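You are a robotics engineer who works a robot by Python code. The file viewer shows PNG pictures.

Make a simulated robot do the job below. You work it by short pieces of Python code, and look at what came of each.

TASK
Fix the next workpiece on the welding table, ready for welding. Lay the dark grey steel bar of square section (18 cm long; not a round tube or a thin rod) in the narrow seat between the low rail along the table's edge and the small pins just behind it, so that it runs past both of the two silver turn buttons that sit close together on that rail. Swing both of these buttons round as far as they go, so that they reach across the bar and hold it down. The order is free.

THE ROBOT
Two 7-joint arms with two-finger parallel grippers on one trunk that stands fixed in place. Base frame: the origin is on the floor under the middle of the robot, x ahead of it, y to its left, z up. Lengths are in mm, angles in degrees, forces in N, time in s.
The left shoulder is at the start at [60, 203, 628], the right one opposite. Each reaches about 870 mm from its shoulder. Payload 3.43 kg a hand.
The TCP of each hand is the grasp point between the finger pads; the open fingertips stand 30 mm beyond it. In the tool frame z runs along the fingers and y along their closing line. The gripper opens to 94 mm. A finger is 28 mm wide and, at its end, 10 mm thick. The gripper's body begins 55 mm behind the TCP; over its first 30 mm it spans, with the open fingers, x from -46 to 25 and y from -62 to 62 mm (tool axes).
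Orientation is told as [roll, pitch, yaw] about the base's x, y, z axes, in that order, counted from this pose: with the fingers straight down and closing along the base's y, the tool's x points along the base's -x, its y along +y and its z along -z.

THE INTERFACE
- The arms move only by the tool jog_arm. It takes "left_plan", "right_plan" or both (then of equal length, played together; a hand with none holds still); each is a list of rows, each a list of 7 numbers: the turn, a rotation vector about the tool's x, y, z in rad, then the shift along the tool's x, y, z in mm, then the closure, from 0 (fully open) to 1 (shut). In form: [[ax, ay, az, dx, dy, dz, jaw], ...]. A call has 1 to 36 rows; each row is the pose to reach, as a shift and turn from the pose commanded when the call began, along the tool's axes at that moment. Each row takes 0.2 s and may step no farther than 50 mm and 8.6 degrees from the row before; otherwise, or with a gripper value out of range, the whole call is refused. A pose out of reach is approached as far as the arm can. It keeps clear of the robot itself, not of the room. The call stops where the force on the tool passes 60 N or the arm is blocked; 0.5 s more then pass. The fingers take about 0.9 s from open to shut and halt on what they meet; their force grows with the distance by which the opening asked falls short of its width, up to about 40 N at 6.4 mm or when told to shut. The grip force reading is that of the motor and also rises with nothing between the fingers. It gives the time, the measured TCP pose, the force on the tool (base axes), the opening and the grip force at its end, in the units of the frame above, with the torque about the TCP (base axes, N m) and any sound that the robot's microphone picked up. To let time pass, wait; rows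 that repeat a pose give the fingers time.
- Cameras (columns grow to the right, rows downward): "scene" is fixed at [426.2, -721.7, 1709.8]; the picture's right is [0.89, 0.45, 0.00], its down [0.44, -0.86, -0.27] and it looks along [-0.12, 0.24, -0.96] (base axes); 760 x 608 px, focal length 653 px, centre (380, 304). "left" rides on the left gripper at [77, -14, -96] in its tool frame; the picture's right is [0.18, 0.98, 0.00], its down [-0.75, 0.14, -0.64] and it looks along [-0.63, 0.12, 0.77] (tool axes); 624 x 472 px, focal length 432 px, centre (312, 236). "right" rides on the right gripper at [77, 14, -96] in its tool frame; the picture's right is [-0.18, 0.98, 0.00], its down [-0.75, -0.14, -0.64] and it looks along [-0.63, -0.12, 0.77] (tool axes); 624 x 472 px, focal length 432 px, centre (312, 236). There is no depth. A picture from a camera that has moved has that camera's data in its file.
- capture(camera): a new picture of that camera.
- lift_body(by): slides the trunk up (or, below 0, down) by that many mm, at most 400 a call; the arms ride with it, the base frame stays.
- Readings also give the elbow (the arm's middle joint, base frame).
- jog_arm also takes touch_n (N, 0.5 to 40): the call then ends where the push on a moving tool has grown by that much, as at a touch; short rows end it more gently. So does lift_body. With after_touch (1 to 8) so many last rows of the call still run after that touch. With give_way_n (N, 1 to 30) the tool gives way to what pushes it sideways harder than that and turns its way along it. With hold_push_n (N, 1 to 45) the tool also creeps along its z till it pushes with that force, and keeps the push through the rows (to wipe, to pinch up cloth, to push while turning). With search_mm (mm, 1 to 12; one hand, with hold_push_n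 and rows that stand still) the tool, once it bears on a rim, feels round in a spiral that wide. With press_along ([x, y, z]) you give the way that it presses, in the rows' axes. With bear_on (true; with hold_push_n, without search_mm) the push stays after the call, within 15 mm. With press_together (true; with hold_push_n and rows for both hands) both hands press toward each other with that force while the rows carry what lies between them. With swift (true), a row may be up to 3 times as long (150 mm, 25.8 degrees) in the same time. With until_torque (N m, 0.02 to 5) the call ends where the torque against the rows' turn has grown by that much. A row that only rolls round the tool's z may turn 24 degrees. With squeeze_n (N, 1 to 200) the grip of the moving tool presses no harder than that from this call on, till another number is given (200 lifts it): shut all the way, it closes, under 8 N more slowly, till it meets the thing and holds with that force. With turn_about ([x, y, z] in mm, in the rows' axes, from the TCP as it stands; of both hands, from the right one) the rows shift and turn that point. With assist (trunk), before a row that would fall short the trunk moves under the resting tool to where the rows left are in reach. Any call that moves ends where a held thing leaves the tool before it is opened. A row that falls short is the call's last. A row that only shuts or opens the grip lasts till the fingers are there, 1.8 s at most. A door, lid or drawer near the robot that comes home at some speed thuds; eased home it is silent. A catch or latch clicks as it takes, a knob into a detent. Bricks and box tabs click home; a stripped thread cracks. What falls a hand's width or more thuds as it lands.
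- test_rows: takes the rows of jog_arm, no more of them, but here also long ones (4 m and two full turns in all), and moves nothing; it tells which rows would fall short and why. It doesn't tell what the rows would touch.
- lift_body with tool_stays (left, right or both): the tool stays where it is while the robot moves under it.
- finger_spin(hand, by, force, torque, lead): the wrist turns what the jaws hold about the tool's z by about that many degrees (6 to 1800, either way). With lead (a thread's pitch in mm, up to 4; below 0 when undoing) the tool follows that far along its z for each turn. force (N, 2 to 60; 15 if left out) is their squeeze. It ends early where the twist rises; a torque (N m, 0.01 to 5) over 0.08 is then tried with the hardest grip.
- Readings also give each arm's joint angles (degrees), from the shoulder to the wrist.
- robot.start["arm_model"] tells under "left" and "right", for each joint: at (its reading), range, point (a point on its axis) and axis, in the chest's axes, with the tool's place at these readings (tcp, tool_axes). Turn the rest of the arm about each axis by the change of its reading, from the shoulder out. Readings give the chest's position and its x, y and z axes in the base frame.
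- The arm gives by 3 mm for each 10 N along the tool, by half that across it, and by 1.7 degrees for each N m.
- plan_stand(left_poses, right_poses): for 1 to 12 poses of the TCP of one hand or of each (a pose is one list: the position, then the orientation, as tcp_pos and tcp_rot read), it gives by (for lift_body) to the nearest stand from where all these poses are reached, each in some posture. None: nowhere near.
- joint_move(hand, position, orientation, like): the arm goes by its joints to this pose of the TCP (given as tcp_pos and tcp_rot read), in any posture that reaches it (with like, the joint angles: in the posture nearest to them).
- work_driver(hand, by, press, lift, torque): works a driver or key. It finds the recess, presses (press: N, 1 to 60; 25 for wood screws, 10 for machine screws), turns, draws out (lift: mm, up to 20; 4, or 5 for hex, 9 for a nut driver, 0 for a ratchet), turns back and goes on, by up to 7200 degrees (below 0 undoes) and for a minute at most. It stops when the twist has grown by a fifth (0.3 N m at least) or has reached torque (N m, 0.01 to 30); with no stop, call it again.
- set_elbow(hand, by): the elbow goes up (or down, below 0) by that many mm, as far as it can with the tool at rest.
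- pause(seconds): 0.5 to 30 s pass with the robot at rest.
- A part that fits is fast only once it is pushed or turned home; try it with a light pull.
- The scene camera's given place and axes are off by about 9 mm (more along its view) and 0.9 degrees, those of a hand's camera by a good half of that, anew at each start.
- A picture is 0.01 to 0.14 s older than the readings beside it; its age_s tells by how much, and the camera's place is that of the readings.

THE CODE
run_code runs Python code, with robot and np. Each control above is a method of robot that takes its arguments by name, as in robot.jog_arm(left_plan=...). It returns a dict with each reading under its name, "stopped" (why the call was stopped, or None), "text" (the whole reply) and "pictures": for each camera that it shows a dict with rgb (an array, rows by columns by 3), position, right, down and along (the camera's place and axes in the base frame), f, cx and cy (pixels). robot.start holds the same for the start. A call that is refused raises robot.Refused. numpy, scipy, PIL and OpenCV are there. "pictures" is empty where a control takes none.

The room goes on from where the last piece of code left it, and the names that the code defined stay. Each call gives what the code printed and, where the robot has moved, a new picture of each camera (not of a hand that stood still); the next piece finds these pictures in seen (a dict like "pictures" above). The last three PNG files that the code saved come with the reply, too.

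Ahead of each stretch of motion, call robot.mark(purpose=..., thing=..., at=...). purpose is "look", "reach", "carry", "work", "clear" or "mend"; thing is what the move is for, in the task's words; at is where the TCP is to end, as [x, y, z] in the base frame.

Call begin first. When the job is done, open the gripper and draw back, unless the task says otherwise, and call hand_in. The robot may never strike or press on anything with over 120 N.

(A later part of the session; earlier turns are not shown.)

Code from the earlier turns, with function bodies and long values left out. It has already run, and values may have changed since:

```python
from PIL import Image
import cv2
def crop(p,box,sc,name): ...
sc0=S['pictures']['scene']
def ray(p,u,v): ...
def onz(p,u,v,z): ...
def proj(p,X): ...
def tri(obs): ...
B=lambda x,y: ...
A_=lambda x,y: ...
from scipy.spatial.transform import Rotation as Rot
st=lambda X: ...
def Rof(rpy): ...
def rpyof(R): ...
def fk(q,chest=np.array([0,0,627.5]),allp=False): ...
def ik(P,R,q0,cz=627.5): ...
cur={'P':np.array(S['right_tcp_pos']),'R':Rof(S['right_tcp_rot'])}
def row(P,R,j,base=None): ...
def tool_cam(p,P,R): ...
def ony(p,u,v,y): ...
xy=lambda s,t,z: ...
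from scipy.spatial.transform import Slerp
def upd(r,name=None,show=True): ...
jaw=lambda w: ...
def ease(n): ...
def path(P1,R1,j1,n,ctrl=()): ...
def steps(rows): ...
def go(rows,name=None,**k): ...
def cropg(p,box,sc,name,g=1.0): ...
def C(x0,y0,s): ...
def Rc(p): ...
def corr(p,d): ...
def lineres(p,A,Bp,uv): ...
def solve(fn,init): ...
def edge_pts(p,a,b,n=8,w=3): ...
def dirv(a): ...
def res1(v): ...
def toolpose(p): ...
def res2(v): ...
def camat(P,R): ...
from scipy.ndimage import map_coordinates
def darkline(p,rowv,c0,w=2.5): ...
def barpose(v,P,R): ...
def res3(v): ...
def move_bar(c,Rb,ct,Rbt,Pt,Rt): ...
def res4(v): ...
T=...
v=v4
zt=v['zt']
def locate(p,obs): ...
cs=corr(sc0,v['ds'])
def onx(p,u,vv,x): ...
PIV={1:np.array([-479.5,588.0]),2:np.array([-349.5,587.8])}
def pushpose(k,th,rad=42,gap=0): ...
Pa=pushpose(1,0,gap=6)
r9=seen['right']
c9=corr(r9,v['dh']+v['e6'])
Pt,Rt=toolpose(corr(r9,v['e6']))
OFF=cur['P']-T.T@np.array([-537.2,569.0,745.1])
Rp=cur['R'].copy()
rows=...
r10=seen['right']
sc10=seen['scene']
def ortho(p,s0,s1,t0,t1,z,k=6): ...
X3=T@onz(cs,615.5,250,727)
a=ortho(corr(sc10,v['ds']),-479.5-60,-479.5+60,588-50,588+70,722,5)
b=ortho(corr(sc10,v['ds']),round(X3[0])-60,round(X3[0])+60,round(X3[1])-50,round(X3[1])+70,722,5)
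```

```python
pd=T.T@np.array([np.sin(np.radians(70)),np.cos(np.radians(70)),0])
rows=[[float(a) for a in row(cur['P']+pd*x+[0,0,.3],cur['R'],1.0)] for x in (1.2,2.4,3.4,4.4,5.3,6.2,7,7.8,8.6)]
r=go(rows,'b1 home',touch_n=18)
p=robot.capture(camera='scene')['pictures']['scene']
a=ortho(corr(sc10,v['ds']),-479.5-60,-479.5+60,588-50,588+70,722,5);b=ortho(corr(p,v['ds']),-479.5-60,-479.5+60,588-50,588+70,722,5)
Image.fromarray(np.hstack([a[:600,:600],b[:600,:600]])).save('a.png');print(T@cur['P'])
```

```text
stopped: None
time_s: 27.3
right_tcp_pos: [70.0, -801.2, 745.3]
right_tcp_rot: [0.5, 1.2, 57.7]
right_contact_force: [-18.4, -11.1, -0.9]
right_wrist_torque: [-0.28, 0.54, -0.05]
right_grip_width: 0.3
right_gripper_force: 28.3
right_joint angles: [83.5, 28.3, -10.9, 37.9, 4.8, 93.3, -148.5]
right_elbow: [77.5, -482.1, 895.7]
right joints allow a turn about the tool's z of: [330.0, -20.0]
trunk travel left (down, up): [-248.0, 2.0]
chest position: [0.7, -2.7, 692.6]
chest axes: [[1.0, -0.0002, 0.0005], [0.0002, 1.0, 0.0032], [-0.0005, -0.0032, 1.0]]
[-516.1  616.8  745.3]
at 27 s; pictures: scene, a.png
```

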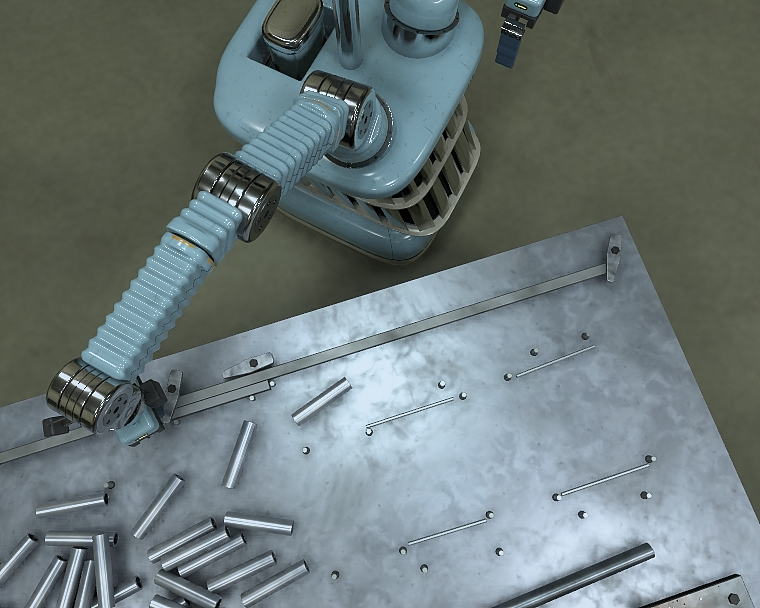

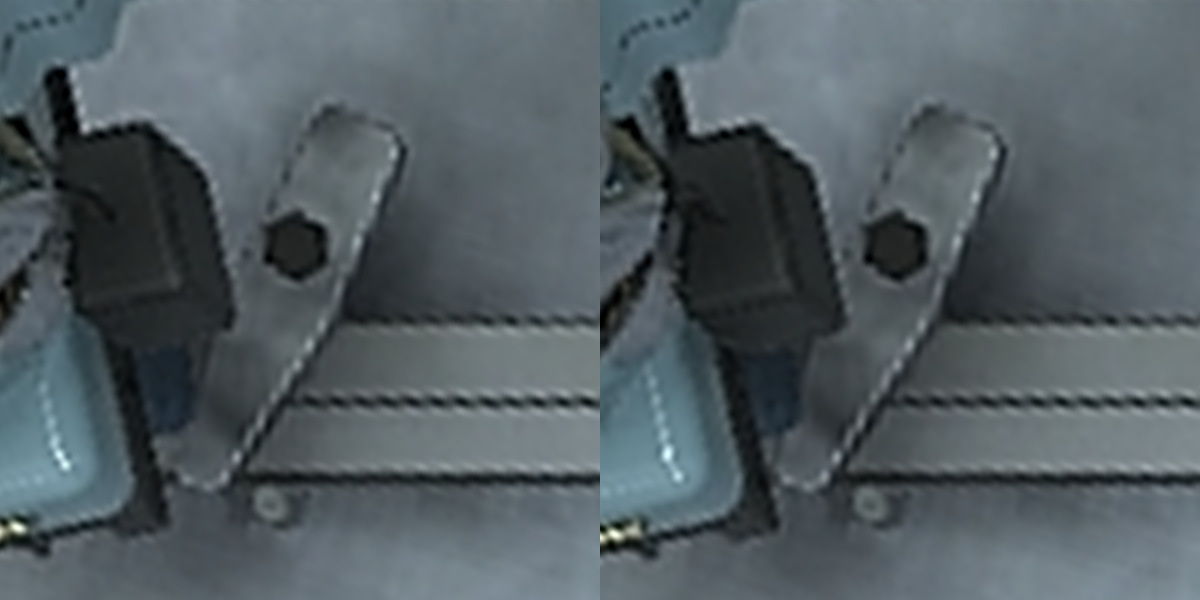

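```python
cur['P']=T.T@np.array([-508.8,621.0,745.3]); cur['R']=Rp.copy()   # commanded pose, which lies beyond the loaded tool
base=dict(cur)
Pb=pushpose(2,4,42,gap=7)
Pm=cur['P']-12*pd+[0,0,3]
pts=[cur['P']-6*pd,cur['P']-10.5*pd+[0,0,.5]]
ctrl=np.array([Pm,Pm+[0,0,38]-2*pd,Pb+[0,0,32],Pb])
for x in np.arange(1,12)/11:
    e=0.35*np.sin(x*np.pi/2)+0.65*x*x*(3-2*x); q=ctrl.copy()
    while len(q)>1:q=q[:-1]*(1-e)+q[1:]*e
    pts.append(q[0])
rows=[[float(a) for a in row(q,Rp,1.0)] for q in pts]
for q in pts: print(T@(q-OFF)-[0,0,30])
t=robot.test_rows(right_plan=rows)['text'];print(steps(rows),t)
robot.mark(purpose='reach',thing='second silver turn button',at=[float(a) for a in Pb])
if 'every row' in t: r=go(rows,'behind b2')
print(T@cur['P'],T@Pb)
```

```text
[-513.4  617.2  715.8]
[-517.6  615.7  716.3]
[-518.   614.5  725.6]
[-512.4  612.   733.2]
[-500.7  607.1  739.5]
[-483.2  600.   743.1]
[-462.6  591.8  743.3]
[-442.3  583.7  740.4]
[-425.8  577.2  735. ]
[-414.9  572.9  728.4]
[-409.7  570.8  722. ]
[-408.2  570.2  717.3]
[-408.1  570.2  715.6]
(np.float64(22.261724706795913), np.float64(0.0)) every row is in reach
stopped: None
time_s: 30.1
right_tcp_pos: [113.0, -694.0, 745.4]
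right_tcp_rot: [-0.1, 0.0, 58.1]
right_contact_force: [0.2, -0.3, -0.5]
right_wrist_torque: [-0.01, 0.0, 0.02]
right_grip_width: 0.3
right_gripper_force: 28.6
right_joint angles: [73.7, 4.5, -9.1, 79.1, -1.7, 76.4, -140.7]
right_elbow: [73.9, -375.6, 992.3]
right joints allow a turn about the tool's z of: [310.0, -30.0]
trunk travel left (down, up): [-248.0, 2.0]
chest position: [1.4, -1.8, 692.5]
chest axes: [[1.0, 0.0, -0.001], [0.0, 1.0, 0.0018], [0.001, -0.0018, 1.0]]
[-410.   571.2  745.4] [-409.1  571.9  745.1]
at 30 s; pictures: scene, right
```

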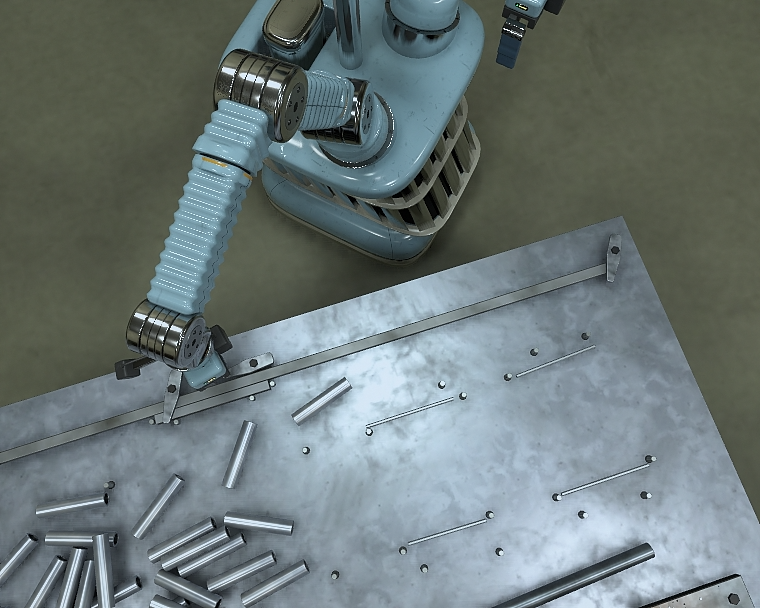

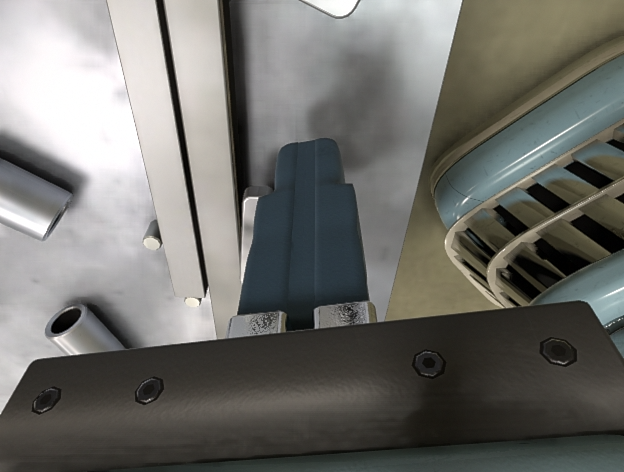

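```python
r11=seen['right']
e=locate(r11,[('p3','hs',np.array([151.7,242.7])),('p4','hs',np.array([192.5,302]))])
Pt,Rt=toolpose(corr(r11,e));print(T@Pt)
if abs(Pt[2]-745.6)<1.5:
    OFF=cur['P']-Pt; Rp=cur['R'].copy()
    ths=list(np.linspace(4,64,11))+[68,71,73.5,75.5,77.5,79,80.5,82,83.5]
    rows=[[float(a) for a in row(pushpose(2,4,41.5,gap=4),Rp,1.0)]]+[[float(a) for a in row(pushpose(2,th,41),Rp,1.0)] for th in ths]
    robot.mark(purpose='work',thing='second silver turn button',at=[float(a) for a in pushpose(2,69,41)])
    r=go(rows,'b2',touch_n=19)
    p=robot.capture(camera='scene')['pictures']['scene']
    Image.fromarray(ortho(corr(p,v['ds']),-550,-290,538,658,722,5)).save('a.png');print(T@cur['P'])
```

```text
loc [-0.6  0.7  0.  -0.  -0.1 -0. ] [-0.3  0.2  0.1 -0.3]
[-407.7  571.4  745. ]
stopped: None
time_s: 34.5
right_tcp_pos: [163.1, -709.6, 745.1]
right_tcp_rot: [0.3, 0.9, 57.7]
right_contact_force: [-13.9, -9.6, -0.1]
right_wrist_torque: [-0.22, 0.38, -0.05]
right_grip_width: 0.3
right_gripper_force: 28.5
right_joint angles: [68.5, 9.0, -7.1, 72.5, -4.9, 78.7, -132.8]
right_elbow: [88.3, -398.2, 978.4]
right joints allow a turn about the tool's z of: [310.0, -40.0]
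trunk travel left (down, up): [-248.0, 2.0]
chest position: [0.1, -2.1, 692.0]
chest axes: [[1.0, -0.0002, 0.0], [0.0002, 1.0, 0.0027], [0.0, -0.0027, 1.0]]
[-385.5  617.7  745.1]
at 35 s; pictures: scene, right, a.png
```

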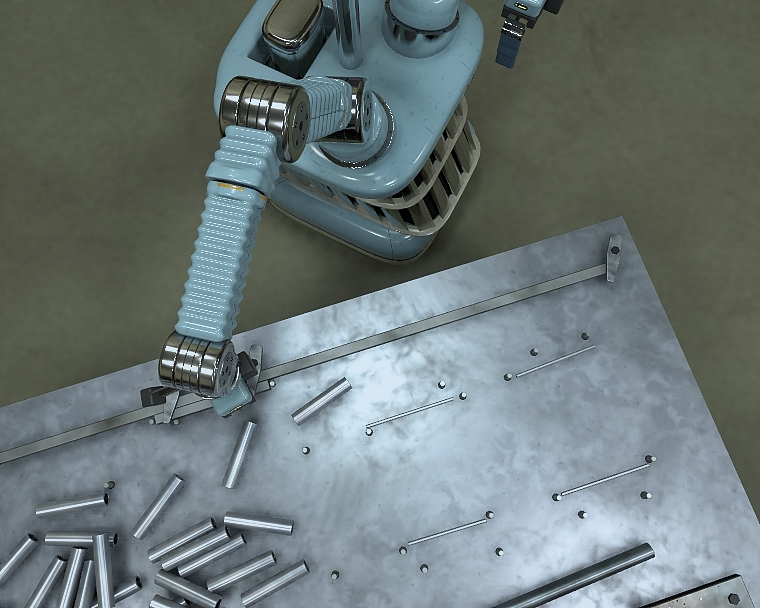

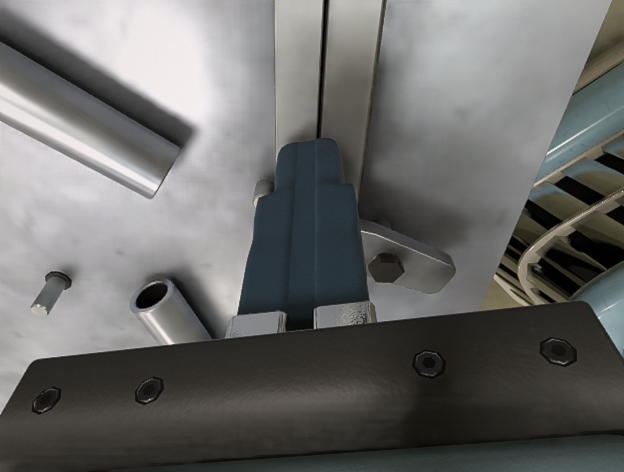

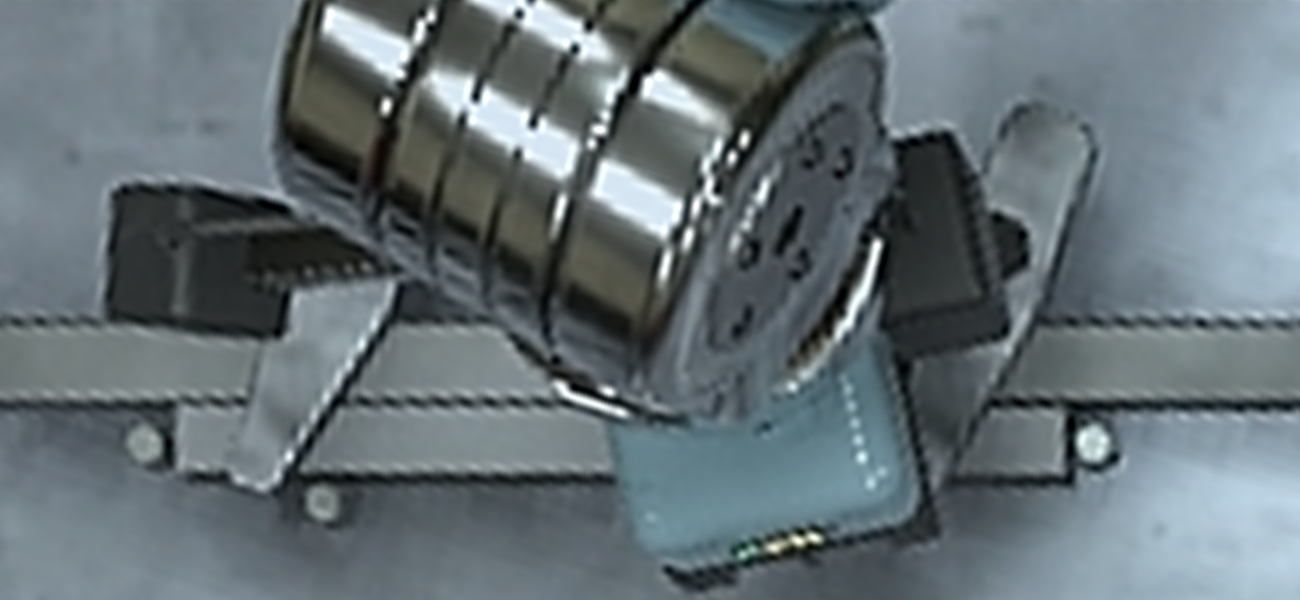

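```python
cur['P']=pushpose(2,83.5,41); cur['R']=Rp.copy()
Pm=cur['P']-13*pd+[0,0,2]; Pe=np.array([230,-540,860.]); Re=Rof([0,0,35])
pts=[cur['P']-6*pd,cur['P']-12*pd+[0,0,.5]]
rows=[[float(a) for a in row(q,Rp,1.0)] for q in pts]
ctrl=np.array([Pm,Pm+[0,0,90],Pe]); sl=Slerp([0,1],Rot.from_matrix([Rp,Re]))
for x in np.arange(1,12)/11:
    e=min(1,0.25*np.sin(x*np.pi/2)+0.75*x*x*(3-2*x)); q=ctrl.copy()
    while len(q)>1:q=q[:-1]*(1-e)+q[1:]*e
    g=float(np.clip((e-.15)/.85,0,1))
    rows.append([float(a) for a in row(q[0],sl(g).as_matrix(),max(0,1-1.15*g))])
t=robot.test_rows(right_plan=rows)['text'];print(steps(rows),t)
robot.mark(purpose='clear',thing='second silver turn button',at=[float(a) for a in Pe])
if 'every row' in t: r=go(rows,'clear')
p=robot.capture(camera='scene')['pictures']['scene']
Image.fromarray(ortho(corr(p,v['ds']),-550,-290,538,658,722,5)).save('a.png')
Image.fromarray(np.clip(3*np.abs(p['rgb'].astype(int)-sc0['rgb']),0,255).astype(np.uint8)).save('b.png')
```

```text
(np.float64(32.07088110472485), np.float64(3.457237588353823)) every row is in reach
stopped: None
time_s: 38.3
right_tcp_pos: [231.1, -540.0, 858.3]
right_tcp_rot: [-0.1, 0.1, 35.0]
right_contact_force: [-0.1, -1.0, 0.5]
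right_wrist_torque: [0.0, 0.02, 0.0]
right_grip_width: 93.5
right_gripper_force: 0.1
right_joint angles: [55.4, -13.1, 5.6, 87.2, -11.6, 90.2, -86.4]
right_elbow: [38.3, -285.4, 1031.1]
right joints allow a turn about the tool's z of: [280.0, -90.0]
trunk travel left (down, up): [-248.0, 2.0]
chest position: [1.0, -0.4, 691.6]
chest axes: [[1.0, 0.0, -0.0012], [0.0, 1.0, 0.0013], [0.0012, -0.0013, 1.0]]
at 38 s; pictures: scene, right, a.png, b.png
```

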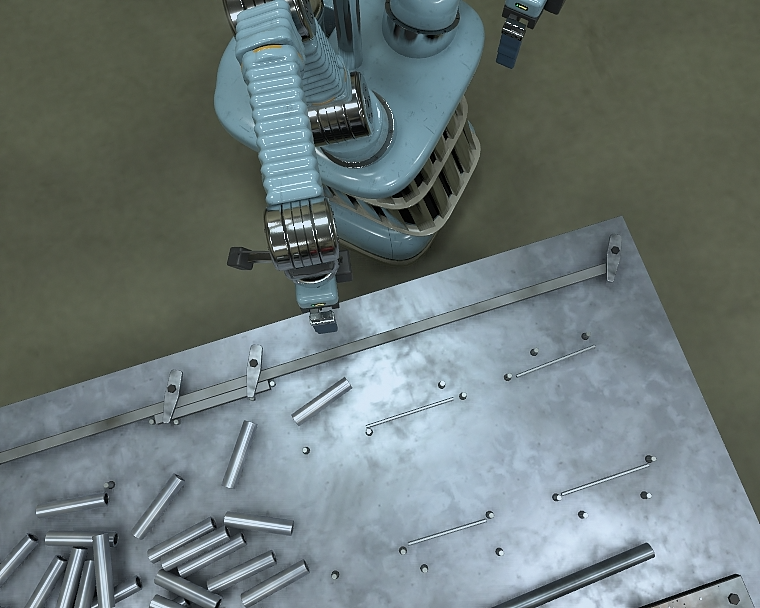

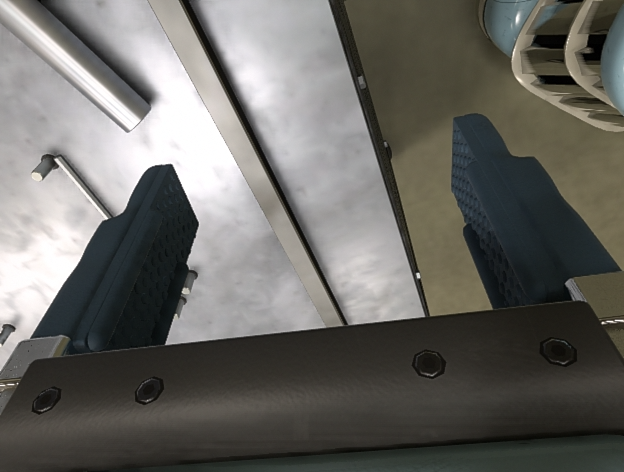

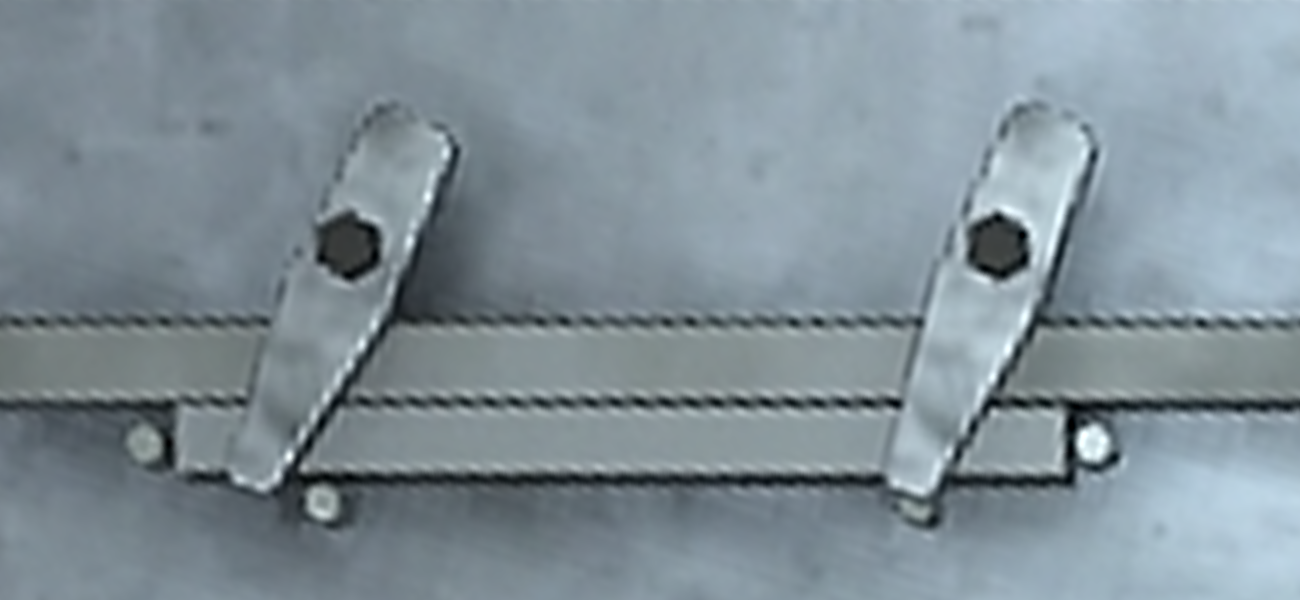

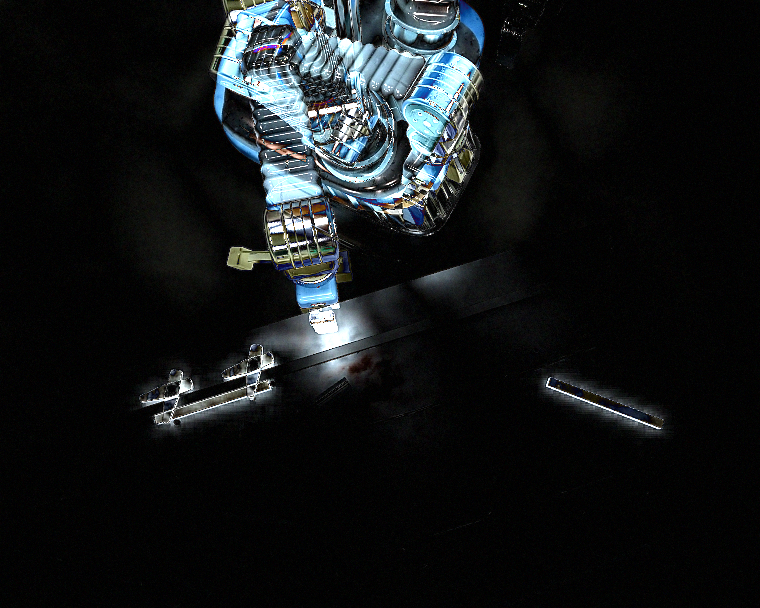

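```python
pf=corr(p,v['ds'])
for k in (1,2):
    s0,t0=PIV[k]
    a=ortho(cs,s0-60,s0+60,t0-60,t0+60,722,4)[:480,:480].astype('f4').mean(2); b=ortho(pf,s0-60,s0+60,t0-60,t0+60,722,4)[:480,:480].astype('f4').mean(2)
    out=[]
    for im,rng in ((a,np.arange(-8,12,.25)),(b,np.arange(55,80,.25))):
        g=cv2.GaussianBlur(im,(0,0),2); best=(-1e9,)
        for th in rng:
            ax=np.array([-np.cos(np.radians(th)),np.sin(np.radians(th))]);pp=np.array([ax[1],-ax[0]])
            rr=np.arange(-22,48,1.);hw=np.interp(rr,[-28,11,52],[8.3,10.5,5.3])
            for d0 in np.arange(-1,1.1,.25):
                sc=0
                for sg in (1,-1):
                    f=lambda o:map_coordinates(g,(240+4*(rr[:,None]*ax+(sg*(hw+o)+d0)[:,None]*pp)).T[::-1],order=1)
                    sc+=(f(-1.2)-f(.8)).mean()
                best=max(best,(sc,th,d0))
        out.append(best[1])
    print(k,out,out[1]-out[0])
```

```text
1 [np.float64(-0.75), np.float64(64.5)] 65.25
2 [np.float64(2.75), np.float64(67.5)] 64.75
at 38 s; pictures: none, as the robot has not moved
```

Request:
hand_in()

```text
Handed in.
```

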